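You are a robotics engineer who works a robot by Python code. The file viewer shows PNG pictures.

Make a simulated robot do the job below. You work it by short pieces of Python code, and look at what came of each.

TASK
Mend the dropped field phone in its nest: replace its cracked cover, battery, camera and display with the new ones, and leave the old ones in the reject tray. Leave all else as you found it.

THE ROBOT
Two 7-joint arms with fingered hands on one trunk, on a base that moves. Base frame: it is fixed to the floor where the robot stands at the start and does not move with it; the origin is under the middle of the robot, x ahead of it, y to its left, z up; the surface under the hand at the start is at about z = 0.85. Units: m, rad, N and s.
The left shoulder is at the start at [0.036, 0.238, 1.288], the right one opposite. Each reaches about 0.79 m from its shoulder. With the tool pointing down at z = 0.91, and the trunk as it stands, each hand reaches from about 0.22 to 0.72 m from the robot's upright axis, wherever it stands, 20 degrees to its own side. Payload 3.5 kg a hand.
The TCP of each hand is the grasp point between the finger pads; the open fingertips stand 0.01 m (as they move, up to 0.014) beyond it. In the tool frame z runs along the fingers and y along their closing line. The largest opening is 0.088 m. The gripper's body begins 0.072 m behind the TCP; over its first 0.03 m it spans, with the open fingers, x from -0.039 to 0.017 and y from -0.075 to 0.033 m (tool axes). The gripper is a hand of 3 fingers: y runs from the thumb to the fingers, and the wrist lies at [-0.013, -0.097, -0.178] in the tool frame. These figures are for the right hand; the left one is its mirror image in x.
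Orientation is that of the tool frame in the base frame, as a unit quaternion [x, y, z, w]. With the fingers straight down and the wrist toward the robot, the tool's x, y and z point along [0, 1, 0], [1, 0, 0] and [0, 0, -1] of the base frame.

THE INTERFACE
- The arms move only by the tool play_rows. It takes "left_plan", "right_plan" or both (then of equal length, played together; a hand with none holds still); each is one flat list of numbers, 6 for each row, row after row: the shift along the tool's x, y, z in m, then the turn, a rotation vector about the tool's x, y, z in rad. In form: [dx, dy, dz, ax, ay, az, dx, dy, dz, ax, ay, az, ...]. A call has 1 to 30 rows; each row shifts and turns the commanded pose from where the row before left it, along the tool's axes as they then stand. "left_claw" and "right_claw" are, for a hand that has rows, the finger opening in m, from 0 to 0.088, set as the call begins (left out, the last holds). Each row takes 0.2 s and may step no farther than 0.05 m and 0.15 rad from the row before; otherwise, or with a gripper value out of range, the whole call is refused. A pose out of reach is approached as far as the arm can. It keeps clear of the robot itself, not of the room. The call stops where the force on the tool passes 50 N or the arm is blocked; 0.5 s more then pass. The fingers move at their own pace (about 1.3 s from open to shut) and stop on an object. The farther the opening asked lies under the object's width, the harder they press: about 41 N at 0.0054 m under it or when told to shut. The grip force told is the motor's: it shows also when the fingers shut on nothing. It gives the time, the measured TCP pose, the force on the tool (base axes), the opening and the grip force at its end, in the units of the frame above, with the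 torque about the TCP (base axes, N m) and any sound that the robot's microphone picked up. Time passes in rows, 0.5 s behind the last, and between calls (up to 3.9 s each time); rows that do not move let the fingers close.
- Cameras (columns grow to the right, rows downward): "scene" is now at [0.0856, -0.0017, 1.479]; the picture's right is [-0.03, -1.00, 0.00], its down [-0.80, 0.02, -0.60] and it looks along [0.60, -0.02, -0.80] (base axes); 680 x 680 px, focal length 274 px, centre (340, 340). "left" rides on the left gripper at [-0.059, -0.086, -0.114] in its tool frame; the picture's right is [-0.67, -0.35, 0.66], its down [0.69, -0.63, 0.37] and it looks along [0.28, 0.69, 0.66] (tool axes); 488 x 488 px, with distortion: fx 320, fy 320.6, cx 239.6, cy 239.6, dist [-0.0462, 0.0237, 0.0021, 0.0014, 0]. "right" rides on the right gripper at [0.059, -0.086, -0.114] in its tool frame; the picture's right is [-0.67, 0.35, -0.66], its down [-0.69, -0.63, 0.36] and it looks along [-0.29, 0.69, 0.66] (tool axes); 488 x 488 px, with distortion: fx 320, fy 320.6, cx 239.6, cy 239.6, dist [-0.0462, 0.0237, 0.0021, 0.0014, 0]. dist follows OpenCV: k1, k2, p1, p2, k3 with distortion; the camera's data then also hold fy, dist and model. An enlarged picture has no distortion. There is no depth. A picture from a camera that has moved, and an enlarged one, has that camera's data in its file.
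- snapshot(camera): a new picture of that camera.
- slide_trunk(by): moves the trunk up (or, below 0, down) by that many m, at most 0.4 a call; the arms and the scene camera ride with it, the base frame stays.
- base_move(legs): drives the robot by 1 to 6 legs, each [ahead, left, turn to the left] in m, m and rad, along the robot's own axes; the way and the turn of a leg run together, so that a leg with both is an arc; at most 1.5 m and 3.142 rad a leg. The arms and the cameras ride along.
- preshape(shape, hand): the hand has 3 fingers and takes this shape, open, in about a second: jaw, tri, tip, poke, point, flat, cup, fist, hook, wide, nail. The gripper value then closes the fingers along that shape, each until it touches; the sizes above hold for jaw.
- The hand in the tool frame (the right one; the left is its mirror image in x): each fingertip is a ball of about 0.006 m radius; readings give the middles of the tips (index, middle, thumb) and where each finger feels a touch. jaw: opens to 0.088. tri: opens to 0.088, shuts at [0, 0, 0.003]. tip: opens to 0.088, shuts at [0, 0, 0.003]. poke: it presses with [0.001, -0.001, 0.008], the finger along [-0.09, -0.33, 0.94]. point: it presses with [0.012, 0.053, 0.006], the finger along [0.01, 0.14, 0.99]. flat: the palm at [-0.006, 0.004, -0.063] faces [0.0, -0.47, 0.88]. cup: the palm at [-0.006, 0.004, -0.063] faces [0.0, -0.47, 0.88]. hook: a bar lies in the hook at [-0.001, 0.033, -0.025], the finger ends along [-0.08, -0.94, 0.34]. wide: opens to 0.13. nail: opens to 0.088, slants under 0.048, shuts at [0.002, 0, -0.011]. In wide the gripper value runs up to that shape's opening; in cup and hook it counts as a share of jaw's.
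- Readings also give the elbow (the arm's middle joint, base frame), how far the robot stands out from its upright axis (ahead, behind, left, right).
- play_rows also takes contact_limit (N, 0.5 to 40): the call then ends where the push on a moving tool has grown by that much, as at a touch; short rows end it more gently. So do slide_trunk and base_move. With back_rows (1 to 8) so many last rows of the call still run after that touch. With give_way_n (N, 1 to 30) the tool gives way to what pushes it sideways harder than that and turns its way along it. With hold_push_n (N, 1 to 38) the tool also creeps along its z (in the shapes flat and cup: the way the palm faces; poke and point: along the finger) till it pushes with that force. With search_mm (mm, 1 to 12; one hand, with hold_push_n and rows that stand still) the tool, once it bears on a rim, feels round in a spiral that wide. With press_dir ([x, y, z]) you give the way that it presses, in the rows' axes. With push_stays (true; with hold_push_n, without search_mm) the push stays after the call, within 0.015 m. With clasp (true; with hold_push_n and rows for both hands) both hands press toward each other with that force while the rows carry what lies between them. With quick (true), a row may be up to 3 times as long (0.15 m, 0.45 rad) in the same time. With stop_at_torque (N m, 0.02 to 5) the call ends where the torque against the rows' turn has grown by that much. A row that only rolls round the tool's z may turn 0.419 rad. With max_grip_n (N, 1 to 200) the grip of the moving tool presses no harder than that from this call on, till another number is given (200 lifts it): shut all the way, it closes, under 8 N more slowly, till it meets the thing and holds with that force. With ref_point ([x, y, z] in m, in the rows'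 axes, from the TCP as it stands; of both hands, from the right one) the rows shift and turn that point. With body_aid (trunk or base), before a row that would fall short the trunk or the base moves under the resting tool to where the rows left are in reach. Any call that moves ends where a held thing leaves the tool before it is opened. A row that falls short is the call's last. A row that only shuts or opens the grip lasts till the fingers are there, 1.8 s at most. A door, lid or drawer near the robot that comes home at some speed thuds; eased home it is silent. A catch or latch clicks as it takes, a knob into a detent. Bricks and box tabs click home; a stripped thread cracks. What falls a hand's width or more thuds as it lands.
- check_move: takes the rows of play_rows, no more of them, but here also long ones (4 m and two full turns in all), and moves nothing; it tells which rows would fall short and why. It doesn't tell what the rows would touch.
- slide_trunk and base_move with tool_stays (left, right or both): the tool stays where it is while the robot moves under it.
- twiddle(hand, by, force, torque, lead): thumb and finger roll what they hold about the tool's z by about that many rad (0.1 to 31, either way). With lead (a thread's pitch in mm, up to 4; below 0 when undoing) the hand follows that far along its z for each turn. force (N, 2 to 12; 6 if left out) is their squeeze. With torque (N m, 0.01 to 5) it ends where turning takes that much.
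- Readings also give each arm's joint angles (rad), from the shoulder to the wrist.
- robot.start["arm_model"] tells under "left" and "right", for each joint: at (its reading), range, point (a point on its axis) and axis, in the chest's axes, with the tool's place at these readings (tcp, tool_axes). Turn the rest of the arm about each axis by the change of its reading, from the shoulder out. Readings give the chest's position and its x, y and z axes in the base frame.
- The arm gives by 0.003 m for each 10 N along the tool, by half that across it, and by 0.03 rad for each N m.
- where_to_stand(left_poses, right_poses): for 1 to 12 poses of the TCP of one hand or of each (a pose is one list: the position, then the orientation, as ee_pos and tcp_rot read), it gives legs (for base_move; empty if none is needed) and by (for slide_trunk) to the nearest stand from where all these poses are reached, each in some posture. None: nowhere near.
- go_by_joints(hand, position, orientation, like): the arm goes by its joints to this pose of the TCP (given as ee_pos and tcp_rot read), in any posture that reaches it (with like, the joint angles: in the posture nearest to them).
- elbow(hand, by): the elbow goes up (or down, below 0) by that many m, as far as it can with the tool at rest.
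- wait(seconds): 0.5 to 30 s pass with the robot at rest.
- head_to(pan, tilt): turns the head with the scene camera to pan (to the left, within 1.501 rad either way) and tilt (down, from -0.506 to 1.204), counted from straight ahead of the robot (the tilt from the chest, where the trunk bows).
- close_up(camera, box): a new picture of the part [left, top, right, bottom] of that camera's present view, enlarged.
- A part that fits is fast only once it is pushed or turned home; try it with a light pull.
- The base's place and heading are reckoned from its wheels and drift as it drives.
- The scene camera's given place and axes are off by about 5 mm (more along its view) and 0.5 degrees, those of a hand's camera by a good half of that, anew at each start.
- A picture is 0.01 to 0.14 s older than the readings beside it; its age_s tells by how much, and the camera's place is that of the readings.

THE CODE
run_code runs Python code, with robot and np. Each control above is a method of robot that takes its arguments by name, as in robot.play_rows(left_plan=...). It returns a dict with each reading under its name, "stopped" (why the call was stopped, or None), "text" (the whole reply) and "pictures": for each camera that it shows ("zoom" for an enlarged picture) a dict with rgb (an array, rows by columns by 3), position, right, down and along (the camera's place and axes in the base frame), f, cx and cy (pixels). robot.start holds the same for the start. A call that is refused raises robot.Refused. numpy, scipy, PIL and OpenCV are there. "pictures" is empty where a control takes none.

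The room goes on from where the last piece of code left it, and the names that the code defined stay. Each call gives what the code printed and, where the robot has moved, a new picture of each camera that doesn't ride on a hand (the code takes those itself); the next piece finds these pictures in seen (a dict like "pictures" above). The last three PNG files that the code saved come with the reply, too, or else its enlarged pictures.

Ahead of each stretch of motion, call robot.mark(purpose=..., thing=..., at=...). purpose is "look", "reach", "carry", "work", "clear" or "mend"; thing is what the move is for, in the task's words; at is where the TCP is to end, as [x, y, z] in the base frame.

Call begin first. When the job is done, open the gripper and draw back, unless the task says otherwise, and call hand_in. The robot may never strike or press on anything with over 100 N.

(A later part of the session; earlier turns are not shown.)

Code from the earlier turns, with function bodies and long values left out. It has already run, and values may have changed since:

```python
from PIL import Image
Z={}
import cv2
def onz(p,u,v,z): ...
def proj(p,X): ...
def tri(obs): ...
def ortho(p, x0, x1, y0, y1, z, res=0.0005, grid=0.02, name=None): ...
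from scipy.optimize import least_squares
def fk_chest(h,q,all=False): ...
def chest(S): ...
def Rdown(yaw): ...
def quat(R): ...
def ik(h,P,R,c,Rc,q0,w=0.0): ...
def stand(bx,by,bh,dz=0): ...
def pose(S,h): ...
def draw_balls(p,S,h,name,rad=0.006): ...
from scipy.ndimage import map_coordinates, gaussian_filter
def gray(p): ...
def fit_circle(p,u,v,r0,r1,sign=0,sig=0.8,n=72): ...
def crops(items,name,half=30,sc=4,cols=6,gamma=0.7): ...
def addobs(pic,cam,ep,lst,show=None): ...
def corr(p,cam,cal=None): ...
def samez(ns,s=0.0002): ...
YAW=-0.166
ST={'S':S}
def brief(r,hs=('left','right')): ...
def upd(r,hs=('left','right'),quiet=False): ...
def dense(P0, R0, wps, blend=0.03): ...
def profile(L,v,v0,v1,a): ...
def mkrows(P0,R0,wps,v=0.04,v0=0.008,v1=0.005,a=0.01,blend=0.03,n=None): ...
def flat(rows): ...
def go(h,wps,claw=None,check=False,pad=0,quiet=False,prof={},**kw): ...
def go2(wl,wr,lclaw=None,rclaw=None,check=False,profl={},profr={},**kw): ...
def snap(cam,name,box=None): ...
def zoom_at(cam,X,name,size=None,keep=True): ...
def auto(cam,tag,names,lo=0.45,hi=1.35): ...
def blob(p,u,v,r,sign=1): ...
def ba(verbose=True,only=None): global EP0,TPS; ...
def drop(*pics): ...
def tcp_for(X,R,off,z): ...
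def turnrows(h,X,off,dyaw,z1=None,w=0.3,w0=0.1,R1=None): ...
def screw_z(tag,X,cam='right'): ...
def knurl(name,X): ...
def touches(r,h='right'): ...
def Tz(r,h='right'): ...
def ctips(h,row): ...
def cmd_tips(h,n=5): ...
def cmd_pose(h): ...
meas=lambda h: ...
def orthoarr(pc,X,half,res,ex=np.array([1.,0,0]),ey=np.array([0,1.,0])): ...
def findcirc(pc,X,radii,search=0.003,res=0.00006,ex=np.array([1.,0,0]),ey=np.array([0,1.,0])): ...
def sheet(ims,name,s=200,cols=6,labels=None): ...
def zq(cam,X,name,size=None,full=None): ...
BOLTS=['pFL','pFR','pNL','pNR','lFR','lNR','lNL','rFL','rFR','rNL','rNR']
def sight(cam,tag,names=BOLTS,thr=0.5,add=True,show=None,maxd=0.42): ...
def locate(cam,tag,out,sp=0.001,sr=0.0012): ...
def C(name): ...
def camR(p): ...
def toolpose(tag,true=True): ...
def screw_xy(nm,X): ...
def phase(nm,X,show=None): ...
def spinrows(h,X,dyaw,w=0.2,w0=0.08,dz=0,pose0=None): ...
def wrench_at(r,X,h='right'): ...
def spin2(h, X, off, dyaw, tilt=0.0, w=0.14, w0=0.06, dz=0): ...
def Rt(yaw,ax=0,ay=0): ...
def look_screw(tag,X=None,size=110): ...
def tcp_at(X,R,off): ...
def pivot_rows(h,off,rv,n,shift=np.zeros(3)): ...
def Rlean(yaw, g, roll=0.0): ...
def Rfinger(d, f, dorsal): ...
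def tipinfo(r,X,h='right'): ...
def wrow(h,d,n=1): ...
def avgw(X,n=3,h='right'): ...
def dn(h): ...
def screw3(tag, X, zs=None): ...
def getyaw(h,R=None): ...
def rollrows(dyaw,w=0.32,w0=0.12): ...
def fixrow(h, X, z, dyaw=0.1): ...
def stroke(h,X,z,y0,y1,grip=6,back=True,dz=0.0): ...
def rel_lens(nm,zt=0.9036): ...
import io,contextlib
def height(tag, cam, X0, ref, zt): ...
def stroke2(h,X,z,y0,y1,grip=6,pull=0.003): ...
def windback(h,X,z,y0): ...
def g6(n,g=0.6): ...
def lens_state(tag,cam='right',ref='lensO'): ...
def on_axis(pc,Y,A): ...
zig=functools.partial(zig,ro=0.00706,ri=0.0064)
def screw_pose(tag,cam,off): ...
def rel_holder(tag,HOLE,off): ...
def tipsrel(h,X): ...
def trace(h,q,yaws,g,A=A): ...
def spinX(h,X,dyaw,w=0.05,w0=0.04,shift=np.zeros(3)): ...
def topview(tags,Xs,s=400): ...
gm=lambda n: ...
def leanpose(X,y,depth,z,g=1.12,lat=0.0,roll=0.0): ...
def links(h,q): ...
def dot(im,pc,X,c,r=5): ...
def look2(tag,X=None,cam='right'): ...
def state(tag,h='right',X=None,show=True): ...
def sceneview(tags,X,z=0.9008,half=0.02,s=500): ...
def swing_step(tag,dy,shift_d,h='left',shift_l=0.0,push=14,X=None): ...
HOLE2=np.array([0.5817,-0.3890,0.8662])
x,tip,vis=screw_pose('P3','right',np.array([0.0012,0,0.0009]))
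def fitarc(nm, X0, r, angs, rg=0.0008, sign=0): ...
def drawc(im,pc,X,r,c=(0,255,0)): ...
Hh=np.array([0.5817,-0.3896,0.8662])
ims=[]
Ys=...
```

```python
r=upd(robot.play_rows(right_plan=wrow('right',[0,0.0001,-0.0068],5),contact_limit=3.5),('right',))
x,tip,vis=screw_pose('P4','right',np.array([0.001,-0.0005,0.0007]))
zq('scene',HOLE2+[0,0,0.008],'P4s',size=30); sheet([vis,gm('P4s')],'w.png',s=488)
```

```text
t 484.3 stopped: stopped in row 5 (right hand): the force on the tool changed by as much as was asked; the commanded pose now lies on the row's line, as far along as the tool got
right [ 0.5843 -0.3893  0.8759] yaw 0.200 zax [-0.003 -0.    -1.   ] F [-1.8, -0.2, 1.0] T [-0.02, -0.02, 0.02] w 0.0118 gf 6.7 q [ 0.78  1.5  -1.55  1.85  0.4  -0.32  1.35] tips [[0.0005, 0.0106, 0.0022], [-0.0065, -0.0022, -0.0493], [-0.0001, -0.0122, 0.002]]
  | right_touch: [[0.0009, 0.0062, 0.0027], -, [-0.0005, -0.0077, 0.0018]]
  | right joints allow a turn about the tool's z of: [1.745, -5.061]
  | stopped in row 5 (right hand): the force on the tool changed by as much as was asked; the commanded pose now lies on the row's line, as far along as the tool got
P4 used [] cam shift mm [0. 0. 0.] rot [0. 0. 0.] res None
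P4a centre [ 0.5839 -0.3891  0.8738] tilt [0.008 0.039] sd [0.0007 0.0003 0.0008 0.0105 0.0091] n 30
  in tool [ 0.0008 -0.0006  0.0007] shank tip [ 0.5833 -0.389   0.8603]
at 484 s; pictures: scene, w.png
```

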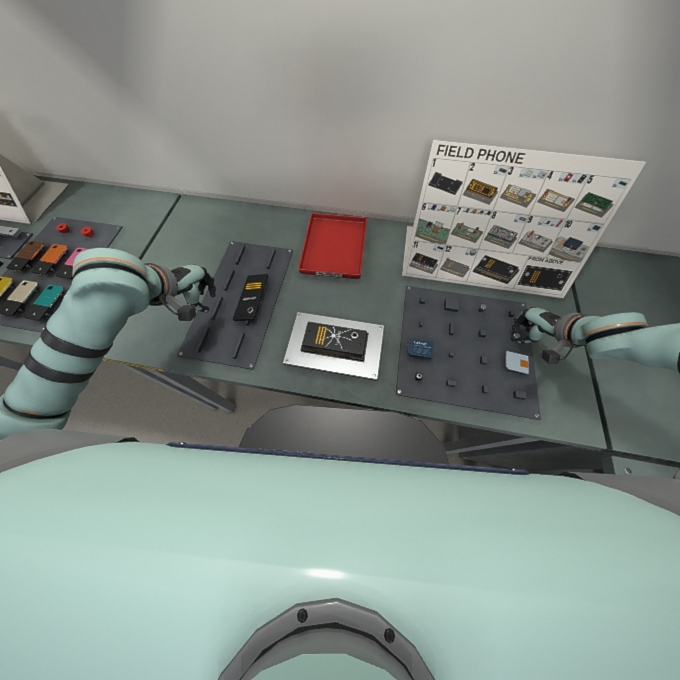

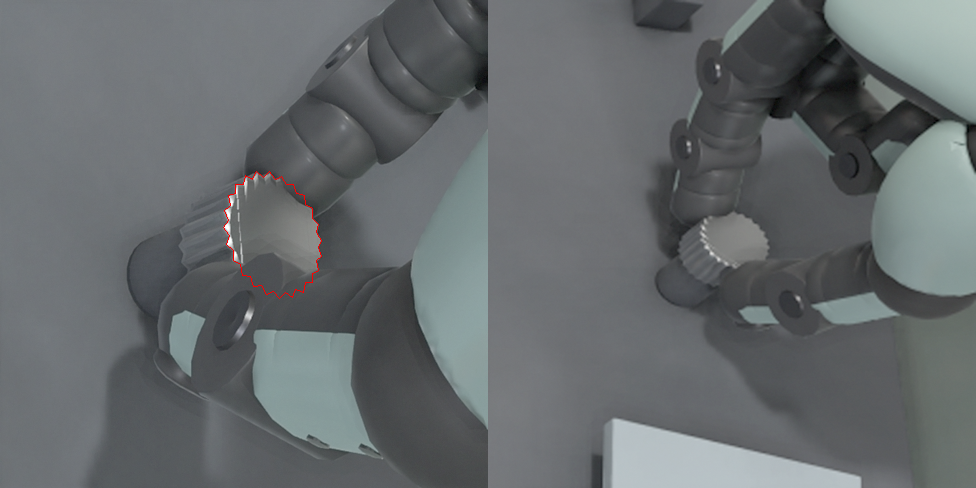

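```python
PC=np.array([0.5628,0.0412,0.8955])
def ph2w(a,b,z,c=None,yaw=None):
    c=PC if c is None else c; yaw=YAW if yaw is None else yaw
    return np.array([c[0]+a*np.cos(yaw)-b*np.sin(yaw),c[1]+a*np.sin(yaw)+b*np.cos(yaw),z])
def portho(nm,z,ha=0.05,hb=0.085,res=0.000125,c=None,yaw=None,grid=0.01,gam=0.6):
    c=PC if c is None else c; yaw=YAW if yaw is None else yaw
    a=np.arange(ha,-ha-res/2,-res); b=np.arange(hb,-hb-res/2,-res); A,B=np.meshgrid(a,b,indexing='ij')
    Pw=np.stack([c[0]+A*np.cos(yaw)-B*np.sin(yaw),c[1]+A*np.sin(yaw)+B*np.cos(yaw),np.full_like(A,z)],-1)
    uv=proj(C(nm),Pw.reshape(-1,3)).reshape(*A.shape,2).astype(np.float32)
    im=cv2.remap(np.asarray(Z[nm]['rgb']).astype(np.uint8),uv[...,0],uv[...,1],cv2.INTER_CUBIC); im=(255*(im/255.)**gam).astype(np.uint8)
    if grid:
        ov=im.copy()
        for g in np.arange(-int(ha/grid+1e-6),int(ha/grid+1e-6)+1)*grid:
            i=int(round((ha-g)/res)); cv2.line(ov,(0,i),(im.shape[1],i),(0,255,255),1); cv2.putText(im,'%d'%round(g*1000),(2,i-2),0,0.4,(255,0,0),1)
        for g in np.arange(-int(hb/grid+1e-6),int(hb/grid+1e-6)+1)*grid:
            j=int(round((hb-g)/res)); cv2.line(ov,(j,0),(j,im.shape[0]),(0,255,255),1); cv2.putText(im,'%d'%round(g*1000),(j+2,12),0,0.4,(255,0,0),1)
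        im=(0.78*im+0.22*ov).astype(np.uint8)
    return im
zq('scene',PC,'Q1',size=84)
Image.fromarray(portho('Q1',0.8955)).save('w.png')
zq('scene',ph2w(-0.033,0.05,0.885),'Q1b',size=30); 
Image.fromarray(np.hstack([Z['poster3']['rgb'],Z['poster4']['rgb']])).save('w2.png')
```

```text
at 484 s; pictures: w.png, w2.png
```

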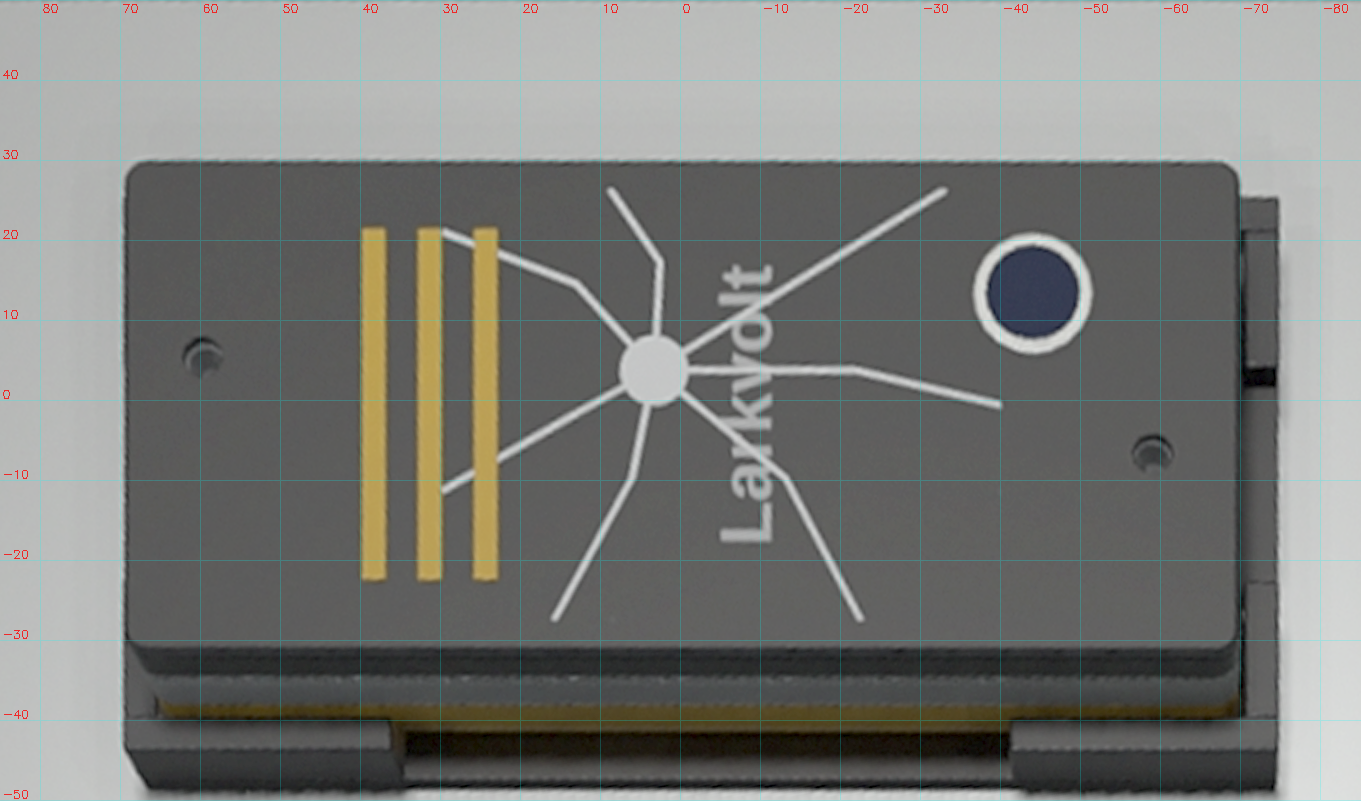

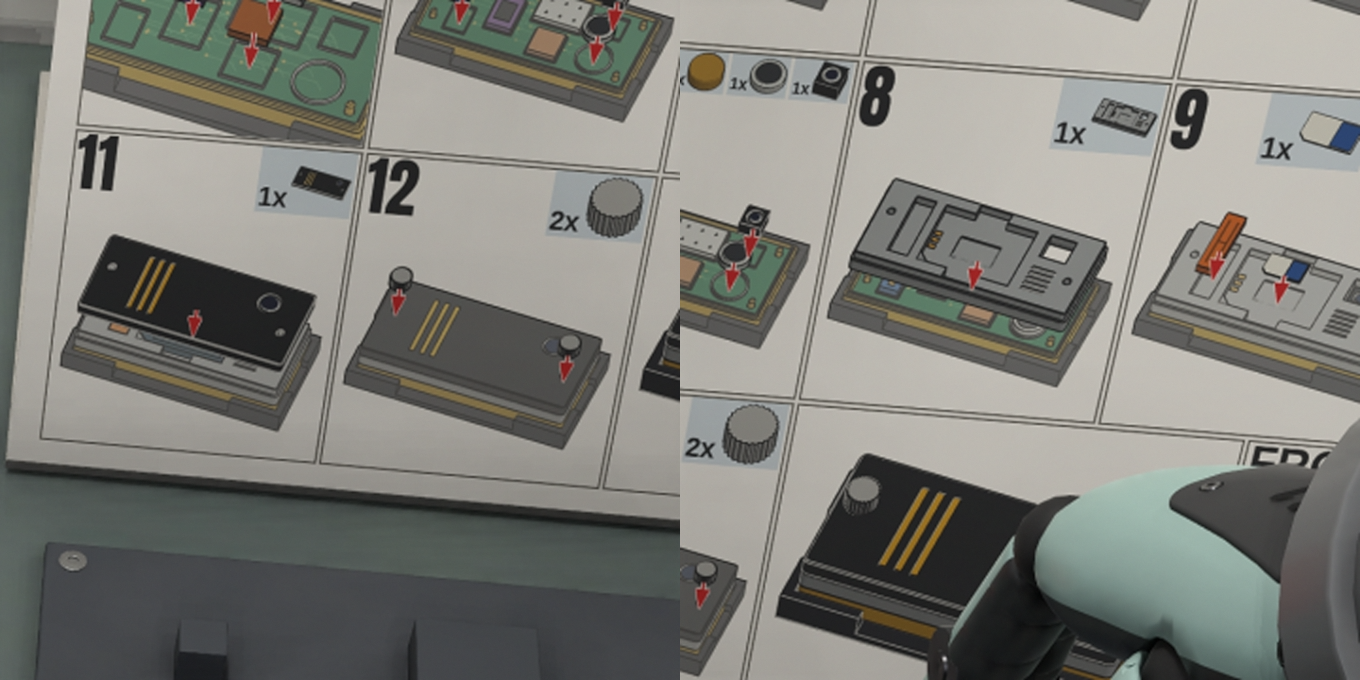

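```python
PC=ph2w(-0.0004,-0.0002,0.8955)
def vortho(nm,P0,u,L,z0,z1,res=0.0001,gam=0.55):
    s=np.arange(0,L,res); z=np.arange(z1,z0,-res); ZZ,SS=np.meshgrid(z,s,indexing='ij')
    Pw=np.stack([P0[0]+SS*u[0],P0[1]+SS*u[1],ZZ],-1); uv=proj(C(nm),Pw.reshape(-1,3)).reshape(*ZZ.shape,2).astype(np.float32)
    im=cv2.remap(np.asarray(Z[nm]['rgb']).astype(np.uint8),uv[...,0],uv[...,1],cv2.INTER_CUBIC); im=(255*(im/255.)**gam).astype(np.uint8)
    for g in np.arange(np.ceil(z0/0.005)*0.005,z1,0.005):
        i=int(round((z1-g)/res)); cv2.line(im,(0,i),(30,i),(0,255,255),1); cv2.putText(im,'%.3f'%g,(32,i+4),0,0.4,(255,0,0),1)
    return im
EXp=np.array([np.cos(YAW),np.sin(YAW),0]); EYp=np.array([-np.sin(YAW),np.cos(YAW),0])
a=vortho('Q1b',ph2w(-0.0303,0.075,0),-EYp,0.06,0.855,0.90)
b=vortho('N7a',ph2w(0.035,0.0697,0),-EXp,0.06,0.855,0.90)
c=vortho('r48',ph2w(-0.035,-0.0697,0),EXp,0.06,0.855,0.90)
Image.fromarray(np.hstack([a,b,c])).save('w.png'); print(C('Q1')['position'],PC)
```

```text
[0.2896 0.0244 1.4548] [0.5624 0.0411 0.8955]
at 484 s; pictures: w.png
```

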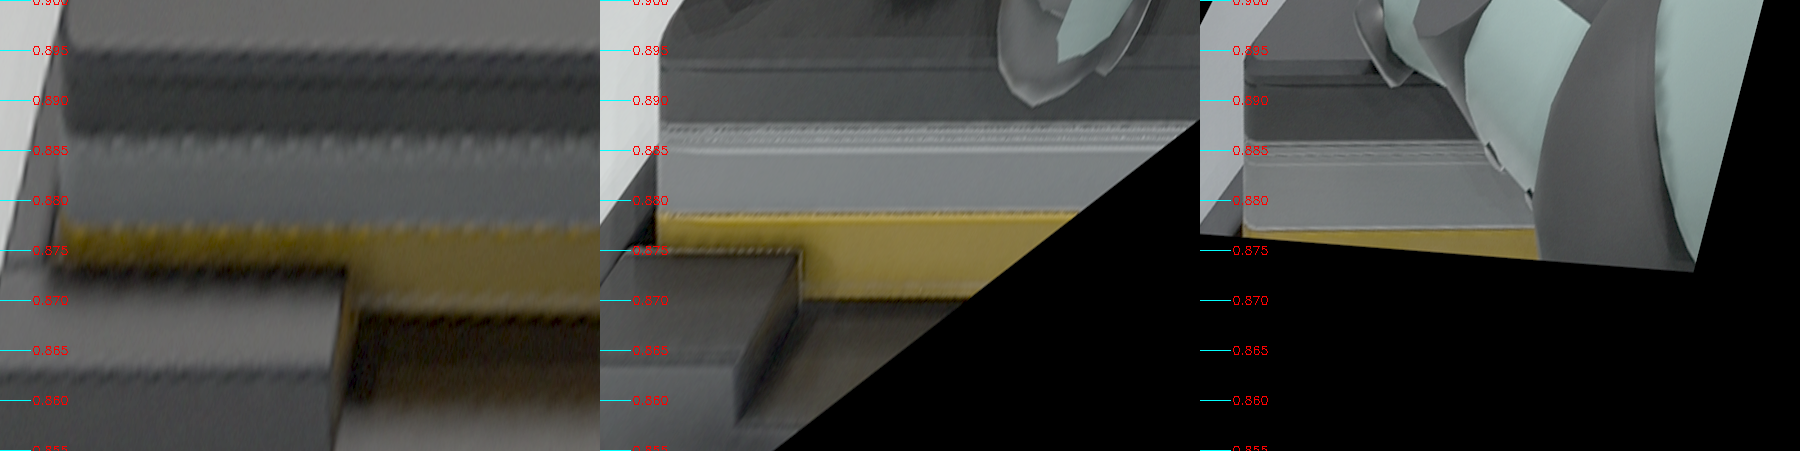

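```python
upd(robot.preshape(shape='jaw',hand='left'),('left',),True)
PG=np.r_[PC[:2],0.925]
robot.mark(purpose='reach',thing='cracked cover',at=[float(PC[0]),float(PC[1]),0.896])
P0,R0=cmd_pose('right'); Pm=meas('right')[0]
wr=[(P0+[-0.001,0,0.035],R0),(np.array([0.55,-0.215,0.945]),Rdown(0.0))]
b=np.vstack([np.zeros((2,6)),mkrows(P0,R0,wr,v0=0.004,blend=0.015)]); n=len(b)
wl=[(np.array([PC[0],PC[1]+0.01,0.965]),Rdown(YAW)),(PG,Rdown(YAW))]
a=mkrows(*cmd_pose('left'),wl); n=max(n,len(a)); a=mkrows(*cmd_pose('left'),wl,n=n); b=np.vstack([np.zeros((2,6)),mkrows(P0,R0,wr,v0=0.004,blend=0.015,n=n-2)])
print(n,robot.check_move(left_plan=flat(a),right_plan=flat(b))['text'])
r=upd(robot.play_rows(left_plan=flat(a),right_plan=flat(b),left_claw=0.078,right_claw=0.024))
o=sight('left','Q2',BOLTS,add=True); print([(x[1],x[4].round(1)) for x in o]); locate('left','Q2',o); print(toolpose('Q2')[0])
o=sight('right','Q3',BOLTS,add=True); print([(x[1],x[4].round(1)) for x in o]); locate('right','Q3',o)
zq('scene',HOLE2,'Q2s',size=30)
sheet([Z['Q2']['rgb'],Z['Q3']['rgb'],gm('Q2s')],'w.png',s=488)
```

```text
12 every row is in reach
left fingertips at the last pose, as now bent (base frame): [[0.61, 0.028, 0.923], [0.613, 0.042, 0.922], [0.513, 0.049, 0.924]]
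right fingertips at the last pose, as now bent (base frame): [[0.56, -0.214, 0.942], [0.548, -0.222, 0.994], [0.538, -0.215, 0.943]]
t 495.8 stopped: None
left [0.5635 0.0404 0.9246] yaw -0.169 zax [-0.004  0.002 -1.   ] F [0.0, 0.3, 0.4] T [0.03, 0.0, 0.0] w 0.0781 gf 0.1 q [ 0.29  0.26 -0.86  2.12  0.56 -2.04  1.53] tips [[-0.0054, 0.0457, 0.0028], [0.009, 0.0448, 0.0032], [-0.0001, -0.0464, 0.004]]
right [ 0.5507 -0.2143  0.9461] yaw 0.003 zax [-0.004  0.001 -1.   ] F [0.5, -0.3, -0.2] T [0.0, -0.03, -0.04] w 0.0234 gf 0.1 q [ 0.86  1.28 -1.44  2.4   0.7  -1.39  1.98] tips [[0.0004, 0.0193, 0.0032], [-0.0079, -0.0031, -0.0395], [-0.0003, -0.0176, 0.0032]]
  | left joints allow a turn about the tool's z of: [5.585, -0.524]
  | right joints allow a turn about the tool's z of: [0.698, -1.047]
[('pFR', array([-0.7, -1. ])), ('rFL', array([-1.3, -0.7]))]
Q2 used ['pFR', 'rFL'] cam shift mm [0.23 1.06 0.5 ] rot [-0.1 -0.4 -0.3] res 0.4
[0.5624 0.0402 0.9261]
[('pFR', array([-0.1,  1. ])), ('rFL', array([-0.5,  1. ])), ('rFR', array([-0.6,  1. ]))]
Q3 used ['pFR', 'rFL', 'rFR'] cam shift mm [ 0.26 -0.9  -0.09] rot [ 0.3  0.4 -0.4] res 0.6
at 496 s; pictures: scene, w.png
```

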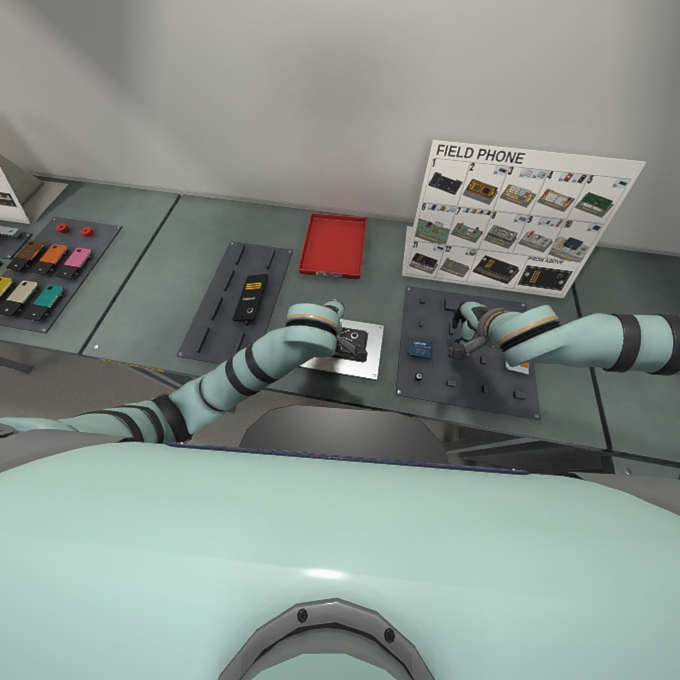

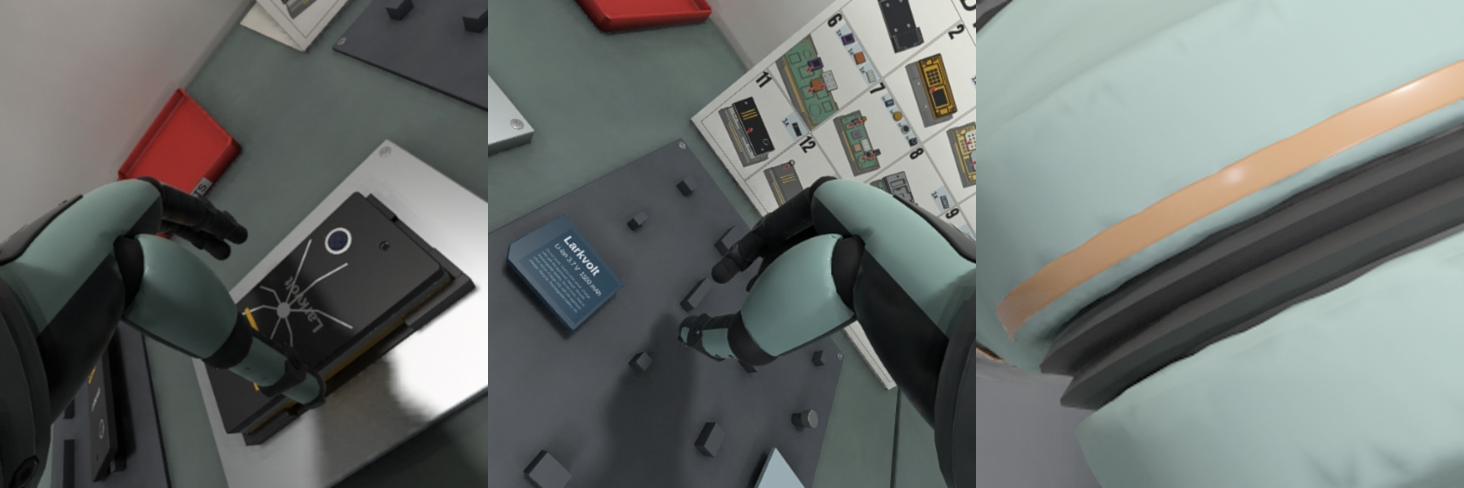

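```python
go('left',[(np.r_[PC[:2],0.8955],Rdown(YAW))],prof=dict(v=0.01,v1=0.003),quiet=True)
r=upd(robot.play_rows(left_plan=[0.]*18,left_claw=0.0,max_grip_n=10),('left',))
print(tipsrel('left',PC).round(1))
zq('left',ph2w(-0.03,-0.035,0.885),'Q4',size=150)
robot.mark(purpose='work',thing='cracked cover',at=[float(PC[0]),float(PC[1]),0.9005])
r=upd(robot.play_rows(left_plan=wrow('left',[0,0,0.005],3)+[0.]*18),('left',))
zq('left',ph2w(-0.03,-0.035,0.885),'Q5',size=150); sheet([gm('Q4'),gm('Q5')],'w.png',s=600)
```

```text
t 498.8 stopped: None
left [0.5618 0.0407 0.8961] yaw -0.169 zax [-0.004  0.002 -1.   ] F [2.8, -0.7, 0.3] T [0.0, 0.0, -0.04] w 0.0592 gf 9.8 q [ 0.28  0.3  -0.91  2.06  0.48 -1.91  1.53] tips [[-0.0055, 0.0346, 0.0041], [0.0098, 0.0345, 0.0035], [0.0001, -0.0353, 0.0026]]
  | left_mean force: [1.15, 0.01, 0.03]
  | left_touch: [[-0.0054, 0.0313, 0.0045], [0.0098, 0.0314, 0.0034], [-0.0004, -0.031, 0.0026]]
  | right_mean force: [-0.15, -0.2, -0.3]
  | left joints allow a turn about the tool's z of: [5.585, -0.698]
[[ 32.6 -11.6  -3.7]
 [ 35.1   3.5  -3. ]
 [-35.4   5.7  -1.8]]
t 500.1 stopped: None
left [0.5616 0.041  0.9003] yaw -0.169 zax [-0.003  0.    -1.   ] F [1.0, -0.1, -2.0] T [0.03, 0.0, 0.0] w 0.0591 gf 10.0 q [ 0.28  0.29 -0.9   2.07  0.49 -1.92  1.52] tips [[-0.0055, 0.0346, 0.0041], [0.0098, 0.0345, 0.0035], [-0.0002, -0.0359, 0.0029]]
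  | left_mean force: [0.75, -0.01, -2.21]
  | left_touch: [[-0.005, 0.0315, 0.0044], [0.0097, 0.0316, 0.0023], [0.0, -0.0306, 0.0027]]
  | right_mean force: [-0.12, 0.08, -0.01]
  | left joints allow a turn about the tool's z of: [5.585, -0.698]
at 500 s; pictures: scene, w.png
```

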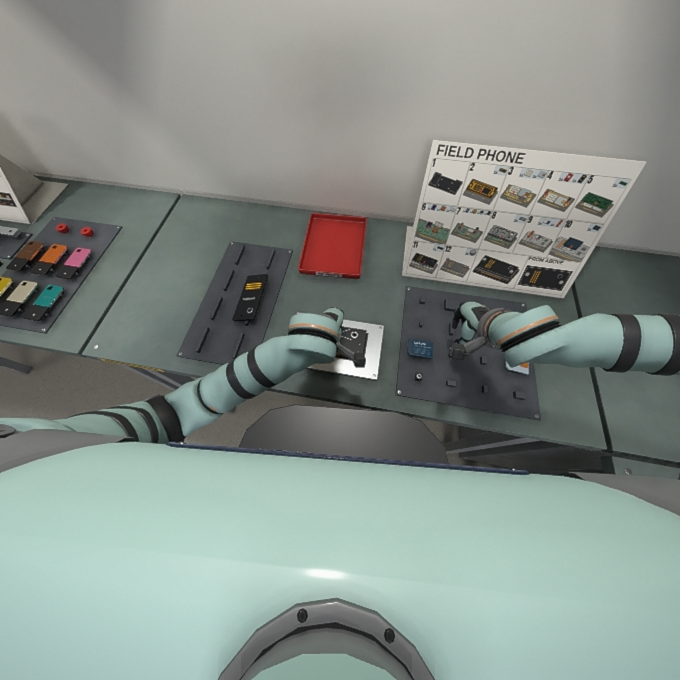

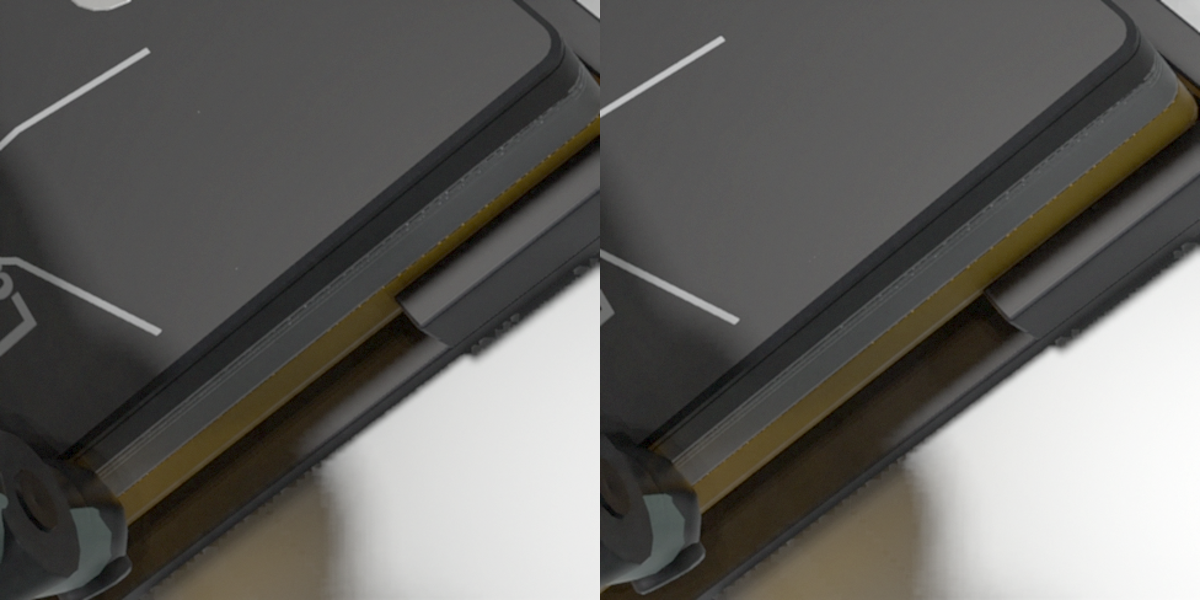

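```python
RH=Rt(YAW,0,1.05); PH=ph2w(0.0,-0.0865,0.8830)
robot.mark(purpose='reach',thing='midframe of the phone, to hold it down',at=[float(x) for x in ph2w(0,-0.080,0.883)])
wr=[(ph2w(0,-0.115,0.905),Rt(YAW,0,0.95)),(PH,RH)]
b=mkrows(*cmd_pose('right'),wr,blend=0.02,v1=0.003); n=len(b)
a=np.vstack([np.array(wrow('left',[0,0,-0.0052],3)).reshape(-1,6),np.zeros((n-3,6))])
print(n,robot.check_move(left_plan=flat(a),right_plan=flat(b))['text'])
q=np.array(ST['S']['right_joint angles']); cc,RR=chest(ST['S']); q,ep,er,mg=ik('right',PH,RH,cc,RR,q); pts,axs=links('right',q); print(q.round(2),pts[3],pts[5])
```

```text
13 every row is in reach
left fingertips at the last pose, as now bent (base frame): [[0.595, 0.03, 0.892], [0.598, 0.044, 0.893], [0.527, 0.047, 0.893]]
right fingertips at the last pose, as now bent (base frame): [[0.566, -0.045, 0.882], [0.538, -0.082, 0.896], [0.53, -0.038, 0.882]]
[ 0.04  0.69 -0.86  1.95 -0.03 -0.35  1.93] [ 0.2354 -0.3896  1.0314] [ 0.426  -0.1865  0.9606]
at 500 s; pictures: scene
```

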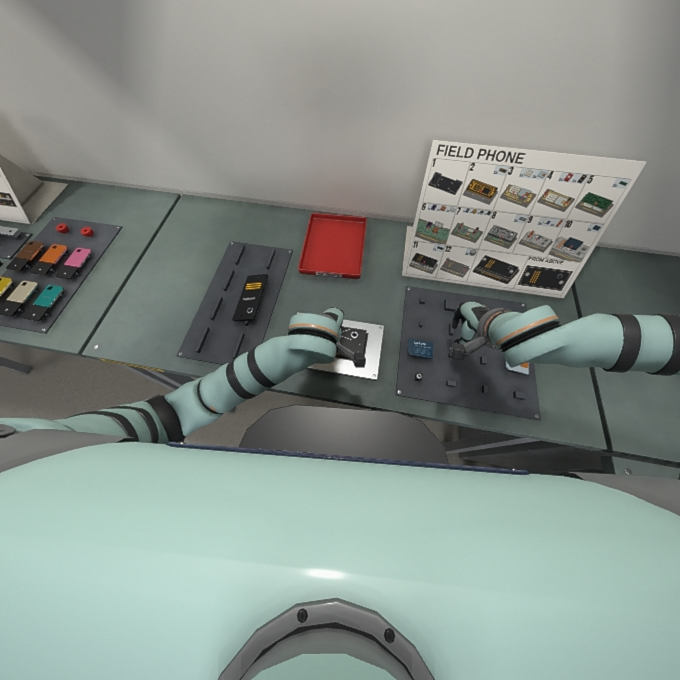

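```python
r=upd(robot.play_rows(left_plan=flat(a),right_plan=flat(b),right_claw=0.0))
o=sight('right','Q6',BOLTS,add=False); print([(x[1],x[4].round(1)) for x in o]); locate('right','Q6',o); print(toolpose('Q6')[0],PH)
zq('right',ph2w(0,-0.072,0.882),'Q6a',size=150); zq('left',ph2w(0,-0.072,0.882),'Q6b',size=110); zq('scene',ph2w(0,-0.072,0.882),'Q6s',size=50)
sheet([gm('Q6a'),gm('Q6b'),gm('Q6s')],'w.png',s=520)
```

```text
t 503.2 stopped: None
left [0.5624 0.0401 0.8956] yaw -0.166 zax [-0.004  0.002 -1.   ] F [-0.2, 0.2, -0.2] T [0.02, 0.04, 0.08] w 0.0597 gf 10.2 q [ 0.3   0.3  -0.91  2.06  0.49 -1.91  1.54] tips [[-0.0055, 0.0346, 0.0041], [0.0098, 0.0345, 0.0035], [-0.0002, -0.0359, 0.0029]]
right [ 0.5471 -0.0459  0.8844] yaw -0.161 zax [ 0.138  0.857 -0.496] F [-0.5, -0.3, -0.6] T [0.01, 0.02, 0.0] w 0.0 gf 5.6 q [ 0.2   0.8  -1.07  1.97 -0.43 -0.42  2.52] tips [[0.0003, 0.004, 0.0046], [-0.008, -0.0024, -0.0441], [-0.0012, -0.0047, 0.0028]]
  | left_touch: [[-0.0049, 0.0303, 0.0032], [0.0094, 0.0294, 0.0027], [0.0004, -0.0321, 0.0038]]
  | left joints allow a turn about the tool's z of: [5.585, -0.698]
  | right joints allow a turn about the tool's z of: [1.396, -5.061]
[('pNR', array([-0.2, -0.9])), ('rFL', array([-1.3, -0.1]))]
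Q6 used ['pNR', 'rFL'] cam shift mm [-0.04  0.55  0.7 ] rot [0.1 0.3 0.4] res 0.3
[ 0.5475 -0.0452  0.8834] [ 0.5481 -0.0442  0.883 ]
at 508 s; pictures: scene, w.png
```

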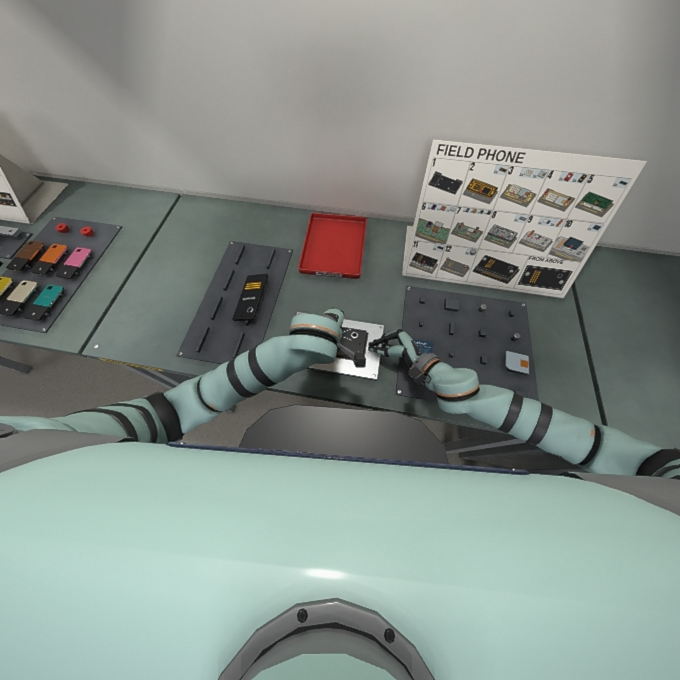

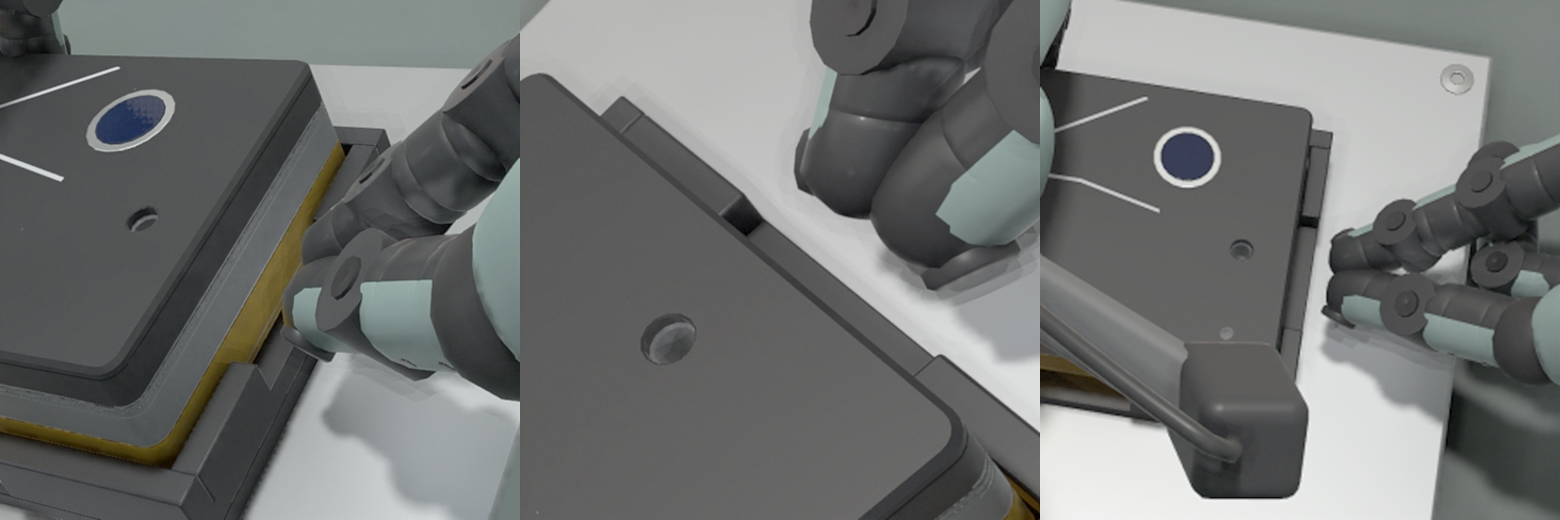

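```python
robot.mark(purpose='work',thing='midframe of the phone, to hold it down',at=[float(x) for x in ph2w(0,-0.079,0.882)])
rows=wrow('right',0.008*EYp+[0,0,-0.0008],2)+wrow('right',0.016*EYp+[0,0,-0.003],5)
r=upd(robot.play_rows(right_plan=rows,contact_limit=22,max_grip_n=15))
def phrel(X): d=np.array(X)-PC; return np.array([d@EXp,d@EYp,X[2]])
def tipsph(h):
    P,R=meas(h); return np.array([phrel(t) for t in P+np.array(ST['S'][h+'_fingertips'],float)@R.T]).round(4)
print(tipsph('right'),phrel(cmd_pose('right')[0]))
zq('right',ph2w(0,-0.072,0.882),'Q7a',size=150); zq('left',ph2w(0,-0.072,0.882),'Q7b',size=110)
sheet([gm('Q7a'),gm('Q7b')],'w.png',s=520)
```

```text
t 514.6 stopped: stopped in row 6 (right hand): the force on the tool changed by as much as was asked; the commanded pose now lies on the row's line, as far along as the tool got
left [0.5626 0.0403 0.8957] yaw -0.169 zax [-0.003  0.003 -1.   ] F [0.3, -1.0, -0.2] T [0.03, 0.02, -0.03] w 0.0588 gf 9.8 q [ 0.29  0.3  -0.91  2.06  0.49 -1.91  1.54] tips [[-0.0055, 0.0346, 0.0041], [0.0092, 0.0342, 0.0038], [-0.0002, -0.0359, 0.0029]]
right [ 0.5491 -0.0354  0.8827] yaw -0.171 zax [ 0.149  0.853 -0.5  ] F [-0.5, -3.6, 0.0] T [0.03, -0.03, -0.01] w 0.0 gf 14.6 q [ 0.2   0.78 -1.08  1.96 -0.4  -0.46  2.49] tips [[0.0024, -0.0026, 0.0009], [-0.0072, -0.003, -0.045], [-0.0059, 0.0009, 0.0011]]
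  | left_touch: [[-0.0051, 0.0303, 0.0039], [0.009, 0.0308, 0.0041], [-0.0001, -0.0319, 0.0028]]
  | right joints allow a turn about the tool's z of: [1.396, -5.061]
  | stopped in row 6 (right hand): the force on the tool changed by as much as was asked; the commanded pose now lies on the row's line, as far along as the tool got
[[-0.003  -0.0756  0.8843]
 [-0.0037 -0.1202  0.899 ]
 [ 0.0004 -0.0796  0.877 ]] [-0.0002 -0.0771  0.8822]
at 515 s; pictures: scene, w.png
```

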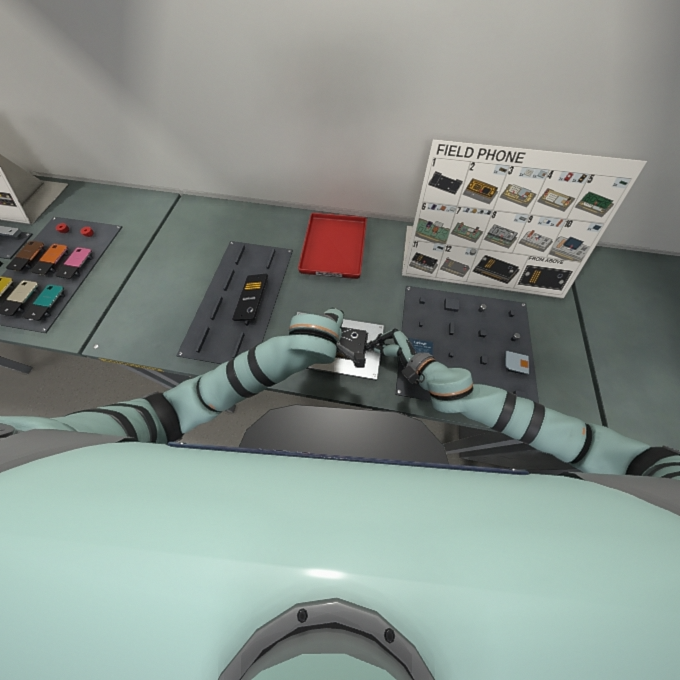

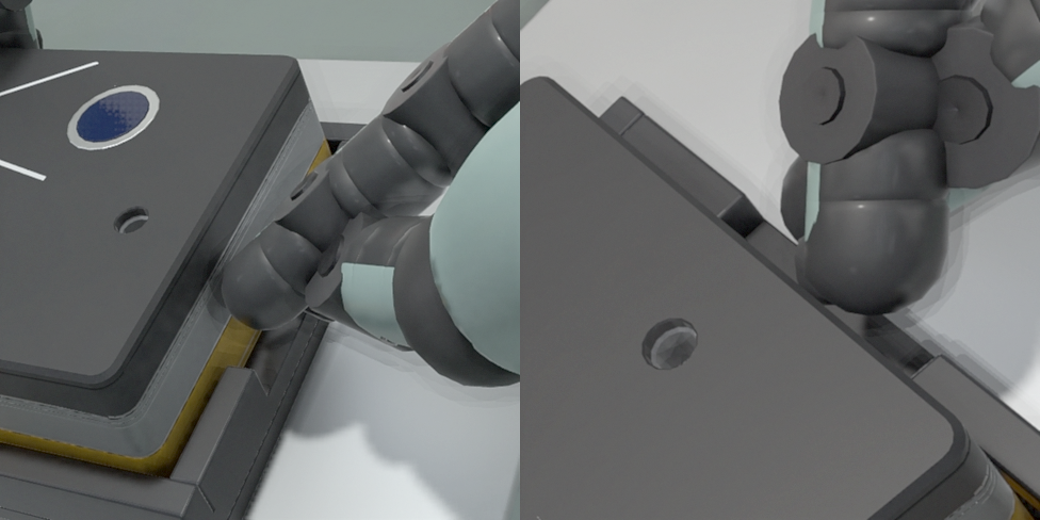

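```python
FD=np.array([-0.09,-0.33,0.94]); FD/=np.linalg.norm(FD); PPT=np.array([0.001,-0.001,0.008]); PBALL=PPT-0.006*FD
def azel(v): return np.degrees(np.arctan2(v[1],v[0])).round(1),np.degrees(np.arcsin(v[2])).round(1)
for y,g in [(-0.57,1.05),(-0.5,1.15),(-0.45,1.15)]:
    R=Rt(y,0,g); P=ph2w(0,-0.0757,0.8825)-R@PBALL; q,ep,er,mg=ik('right',P,R,cc,RR,np.array(ST['S']['right_joint angles'])); pts,axs=links('right',q)
    print(y,g,azel(R@FD),P.round(3),q.round(2),pts[5].round(3),'flange',(P+R@[-0.011,-0.055,-0.1]).round(3))
    go('right',[(P-0.012*EYp,R)],check=True)
```

```text
-0.57 1.05 (np.float64(80.5), np.float64(-33.1)) [ 0.548 -0.035  0.882] [-0.06  0.51 -0.94  1.99 -0.56 -0.83  2.61] [ 0.379 -0.118  0.96 ] flange [ 0.451 -0.083  0.923]
7 every row is in reach
right fingertips at the last pose, as now bent (base frame): [[0.54, -0.043, 0.885], [0.521, -0.083, 0.898], [0.546, -0.052, 0.877]]
-0.5 1.15 (np.float64(83.2), np.float64(-27.8)) [ 0.548 -0.036  0.882] [-0.08  0.53 -0.9   1.94 -0.73 -0.6   2.69] [ 0.382 -0.136  0.943] flange [ 0.453 -0.093  0.913]
7 every row is in reach
right fingertips at the last pose, as now bent (base frame): [[0.54, -0.044, 0.885], [0.523, -0.085, 0.893], [0.547, -0.051, 0.877]]
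-0.45 1.15 (np.float64(86.1), np.float64(-27.8)) [ 0.548 -0.036  0.882] [-0.07  0.56 -0.9   1.93 -0.7  -0.55  2.65] [ 0.388 -0.144  0.943] flange [ 0.457 -0.098  0.913]
6 every row is in reach
right fingertips at the last pose, as now bent (base frame): [[0.54, -0.044, 0.885], [0.525, -0.087, 0.893], [0.547, -0.051, 0.877]]
at 515 s; pictures: scene
```

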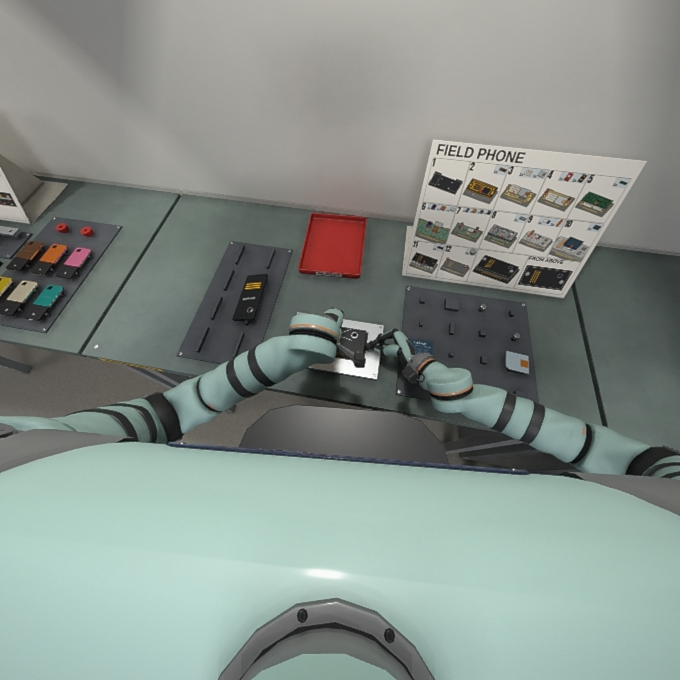

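```python
RH=Rt(-0.5,0,1.15); PHc=ph2w(0,-0.0757,0.8828)-RH@PBALL
robot.mark(purpose='mend',thing='midframe of the phone, to hold it down',at=[float(x) for x in PHc])
go('right',[(PHc-0.014*EYp+[0,0,0.004],RH)],claw=0.02,quiet=True)
r=upd(robot.preshape(shape='poke',hand='right'),('right',))
print(tipsph('right'),phrel(cmd_pose('right')[0]))
zq('right',ph2w(0,-0.08,0.882),'Q8a',size=220); zq('left',ph2w(0,-0.08,0.882),'Q8b',size=160); zq('scene',ph2w(0,-0.10,0.89),'Q8s',size=70)
sheet([gm('Q8a'),gm('Q8b'),gm('Q8s')],'w.png',s=520)
```

```text
t 518.5 stopped: None
right [ 0.5461 -0.0494  0.8856] yaw -0.502 zax [ 0.438  0.802 -0.406] F [-0.6, 0.2, -0.8] T [0.01, 0.01, -0.01] w 0.0001 gf 0.0 q [-0.16  0.53 -0.81  1.98 -0.67 -0.53  2.56] tips [[0.0006, 0.0053, 0.0044], [-0.0076, -0.0021, -0.0343], [0.0106, 0.001, -0.032]]
  | left_touch: [[-0.0051, 0.03, 0.0048], [0.0092, 0.03, 0.0032], [-0.0001, -0.0318, 0.0026]]
[[ 0.0053 -0.0896  0.8843]
 [-0.0144 -0.1237  0.8926]
 [-0.0083 -0.1158  0.9083]] [-0.0019 -0.0921  0.8862]
at 518 s; pictures: scene, w.png
```

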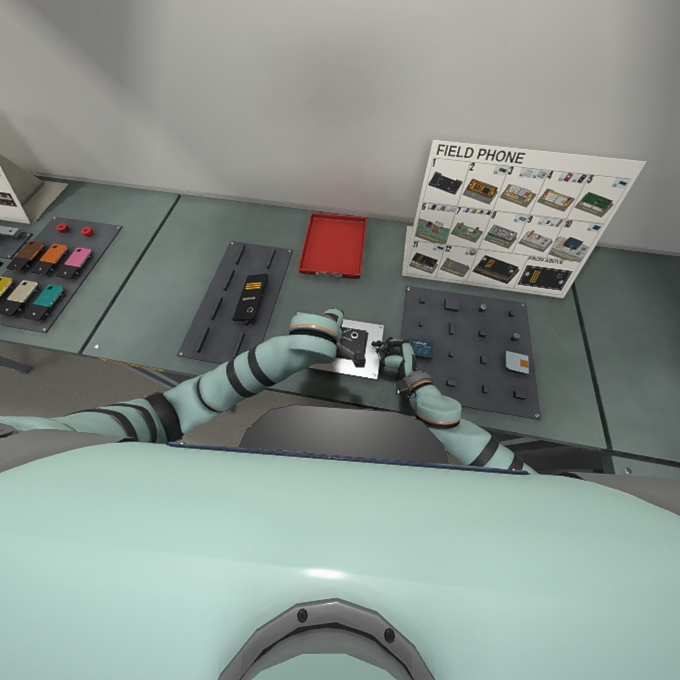

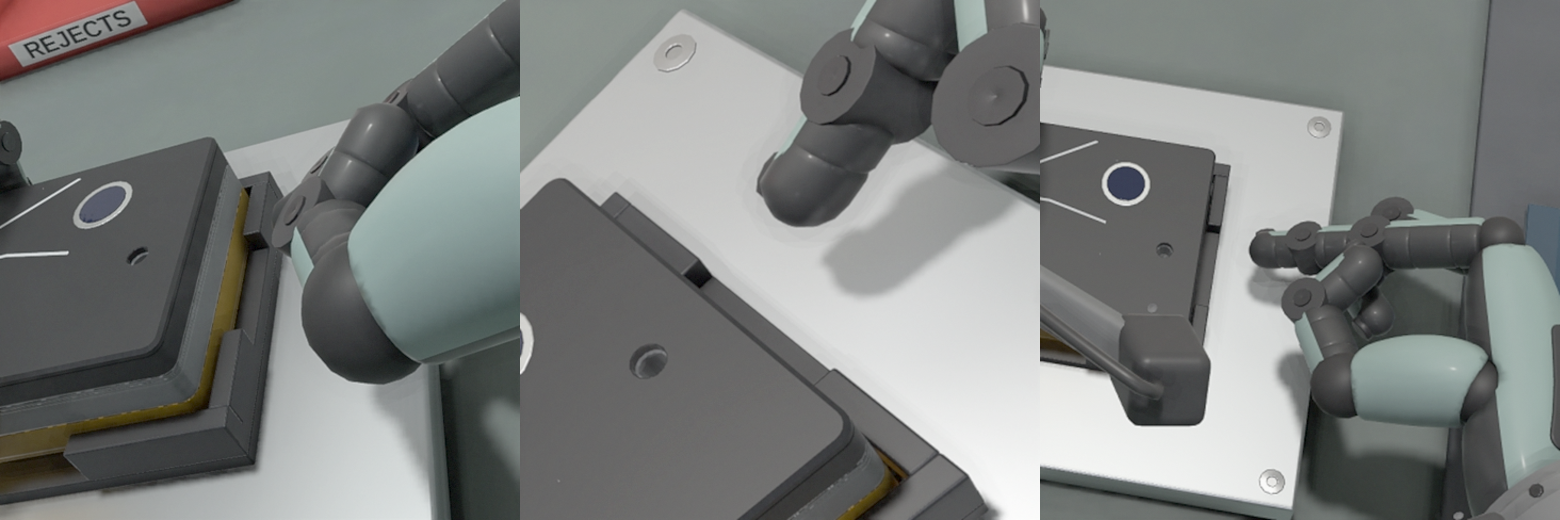

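```python
robot.mark(purpose='work',thing='midframe of the phone, to hold it down',at=[float(x) for x in PHc])
r=upd(robot.play_rows(right_plan=wrow('right',-0.004*EXp+0.008*EYp+[0,0,-0.0018],2)+wrow('right',0.009*EYp,3)),('right',))
print(tipsph('right')[0])
def tdir(h,v): v=np.array(v,float); return [float(x) for x in cmd_pose(h)[1].T@(v/np.linalg.norm(v))]
r=upd(robot.play_rows(right_plan=[0.]*30+wrow('right',[0,0,-0.002],2)+[0.]*12,hold_push_n=26,press_dir=tdir('right',EYp+[0,0,-0.15]),push_stays=True))
print(tipsph('right')[0],phrel(cmd_pose('right')[0]))
zq('right',ph2w(0,-0.075,0.882),'Q9a',size=180); zq('left',ph2w(0,-0.075,0.882),'Q9b',size=130); zq('scene',ph2w(0,-0.08,0.885),'Q9s',size=50)
sheet([gm('Q9a'),gm('Q9b'),gm('Q9s')],'w.png',s=520)
```

```text
t 519.8 stopped: None
right [ 0.5446 -0.0343  0.8859] yaw -0.505 zax [ 0.441  0.799 -0.408] F [-0.7, -3.3, 0.9] T [0.02, 0.0, -0.03] w 0.0001 gf 0.1 q [-0.16  0.48 -0.83  1.96 -0.68 -0.55  2.53] tips [[0.002, 0.0009, 0.0026], [-0.006, -0.0029, -0.0407], [0.0044, -0.0022, -0.0342]]
  | left_touch: [[-0.0057, 0.0307, 0.0045], [0.0105, 0.0297, 0.0027], [-0.0005, -0.0326, 0.0032]]
  | right_touch: [[0.0037, 0.0044, 0.0088], -, -]
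  | right joints allow a turn about the tool's z of: [1.571, -0.175]
[-0.0032 -0.0746  0.8867]
t 521.7 stopped: None
left [0.5615 0.0404 0.896 ] yaw -0.166 zax [-0.003  0.003 -1.   ] F [2.4, 1.5, 0.0] T [-0.05, -0.02, 0.0] w 0.0579 gf 10.2 q [ 0.29  0.31 -0.91  2.06  0.49 -1.9   1.54] tips [[-0.0055, 0.0346, 0.0041], [0.0095, 0.0347, 0.0034], [0.0001, -0.0352, 0.0036]]
right [ 0.5432 -0.0342  0.8852] yaw -0.511 zax [ 0.448  0.797 -0.405] F [-4.1, -24.4, 10.4] T [0.04, -0.12, -0.19] w 0.0001 gf 0.0 q [-0.16  0.46 -0.83  1.96 -0.69 -0.55  2.53] tips [[0.002, 0.0009, 0.0026], [-0.006, -0.0029, -0.0407], [0.0044, -0.0022, -0.0342]]
  | left_mean force: [2.32, 1.15, -0.61]
  | left_touch: [[-0.0054, 0.0311, 0.0035], [0.0103, 0.0311, 0.0037], [-0.0004, -0.0302, 0.0014]]
  | right_mean force: [-5.21, -23.82, 8.93]
  | right_touch: [[0.005, 0.0038, 0.0098], -, -]
  | right joints allow a turn about the tool's z of: [1.571, -0.175]
[-0.0045 -0.0747  0.886 ] [-0.0058 -0.0661  0.8815]
at 522 s; pictures: scene, w.png
```

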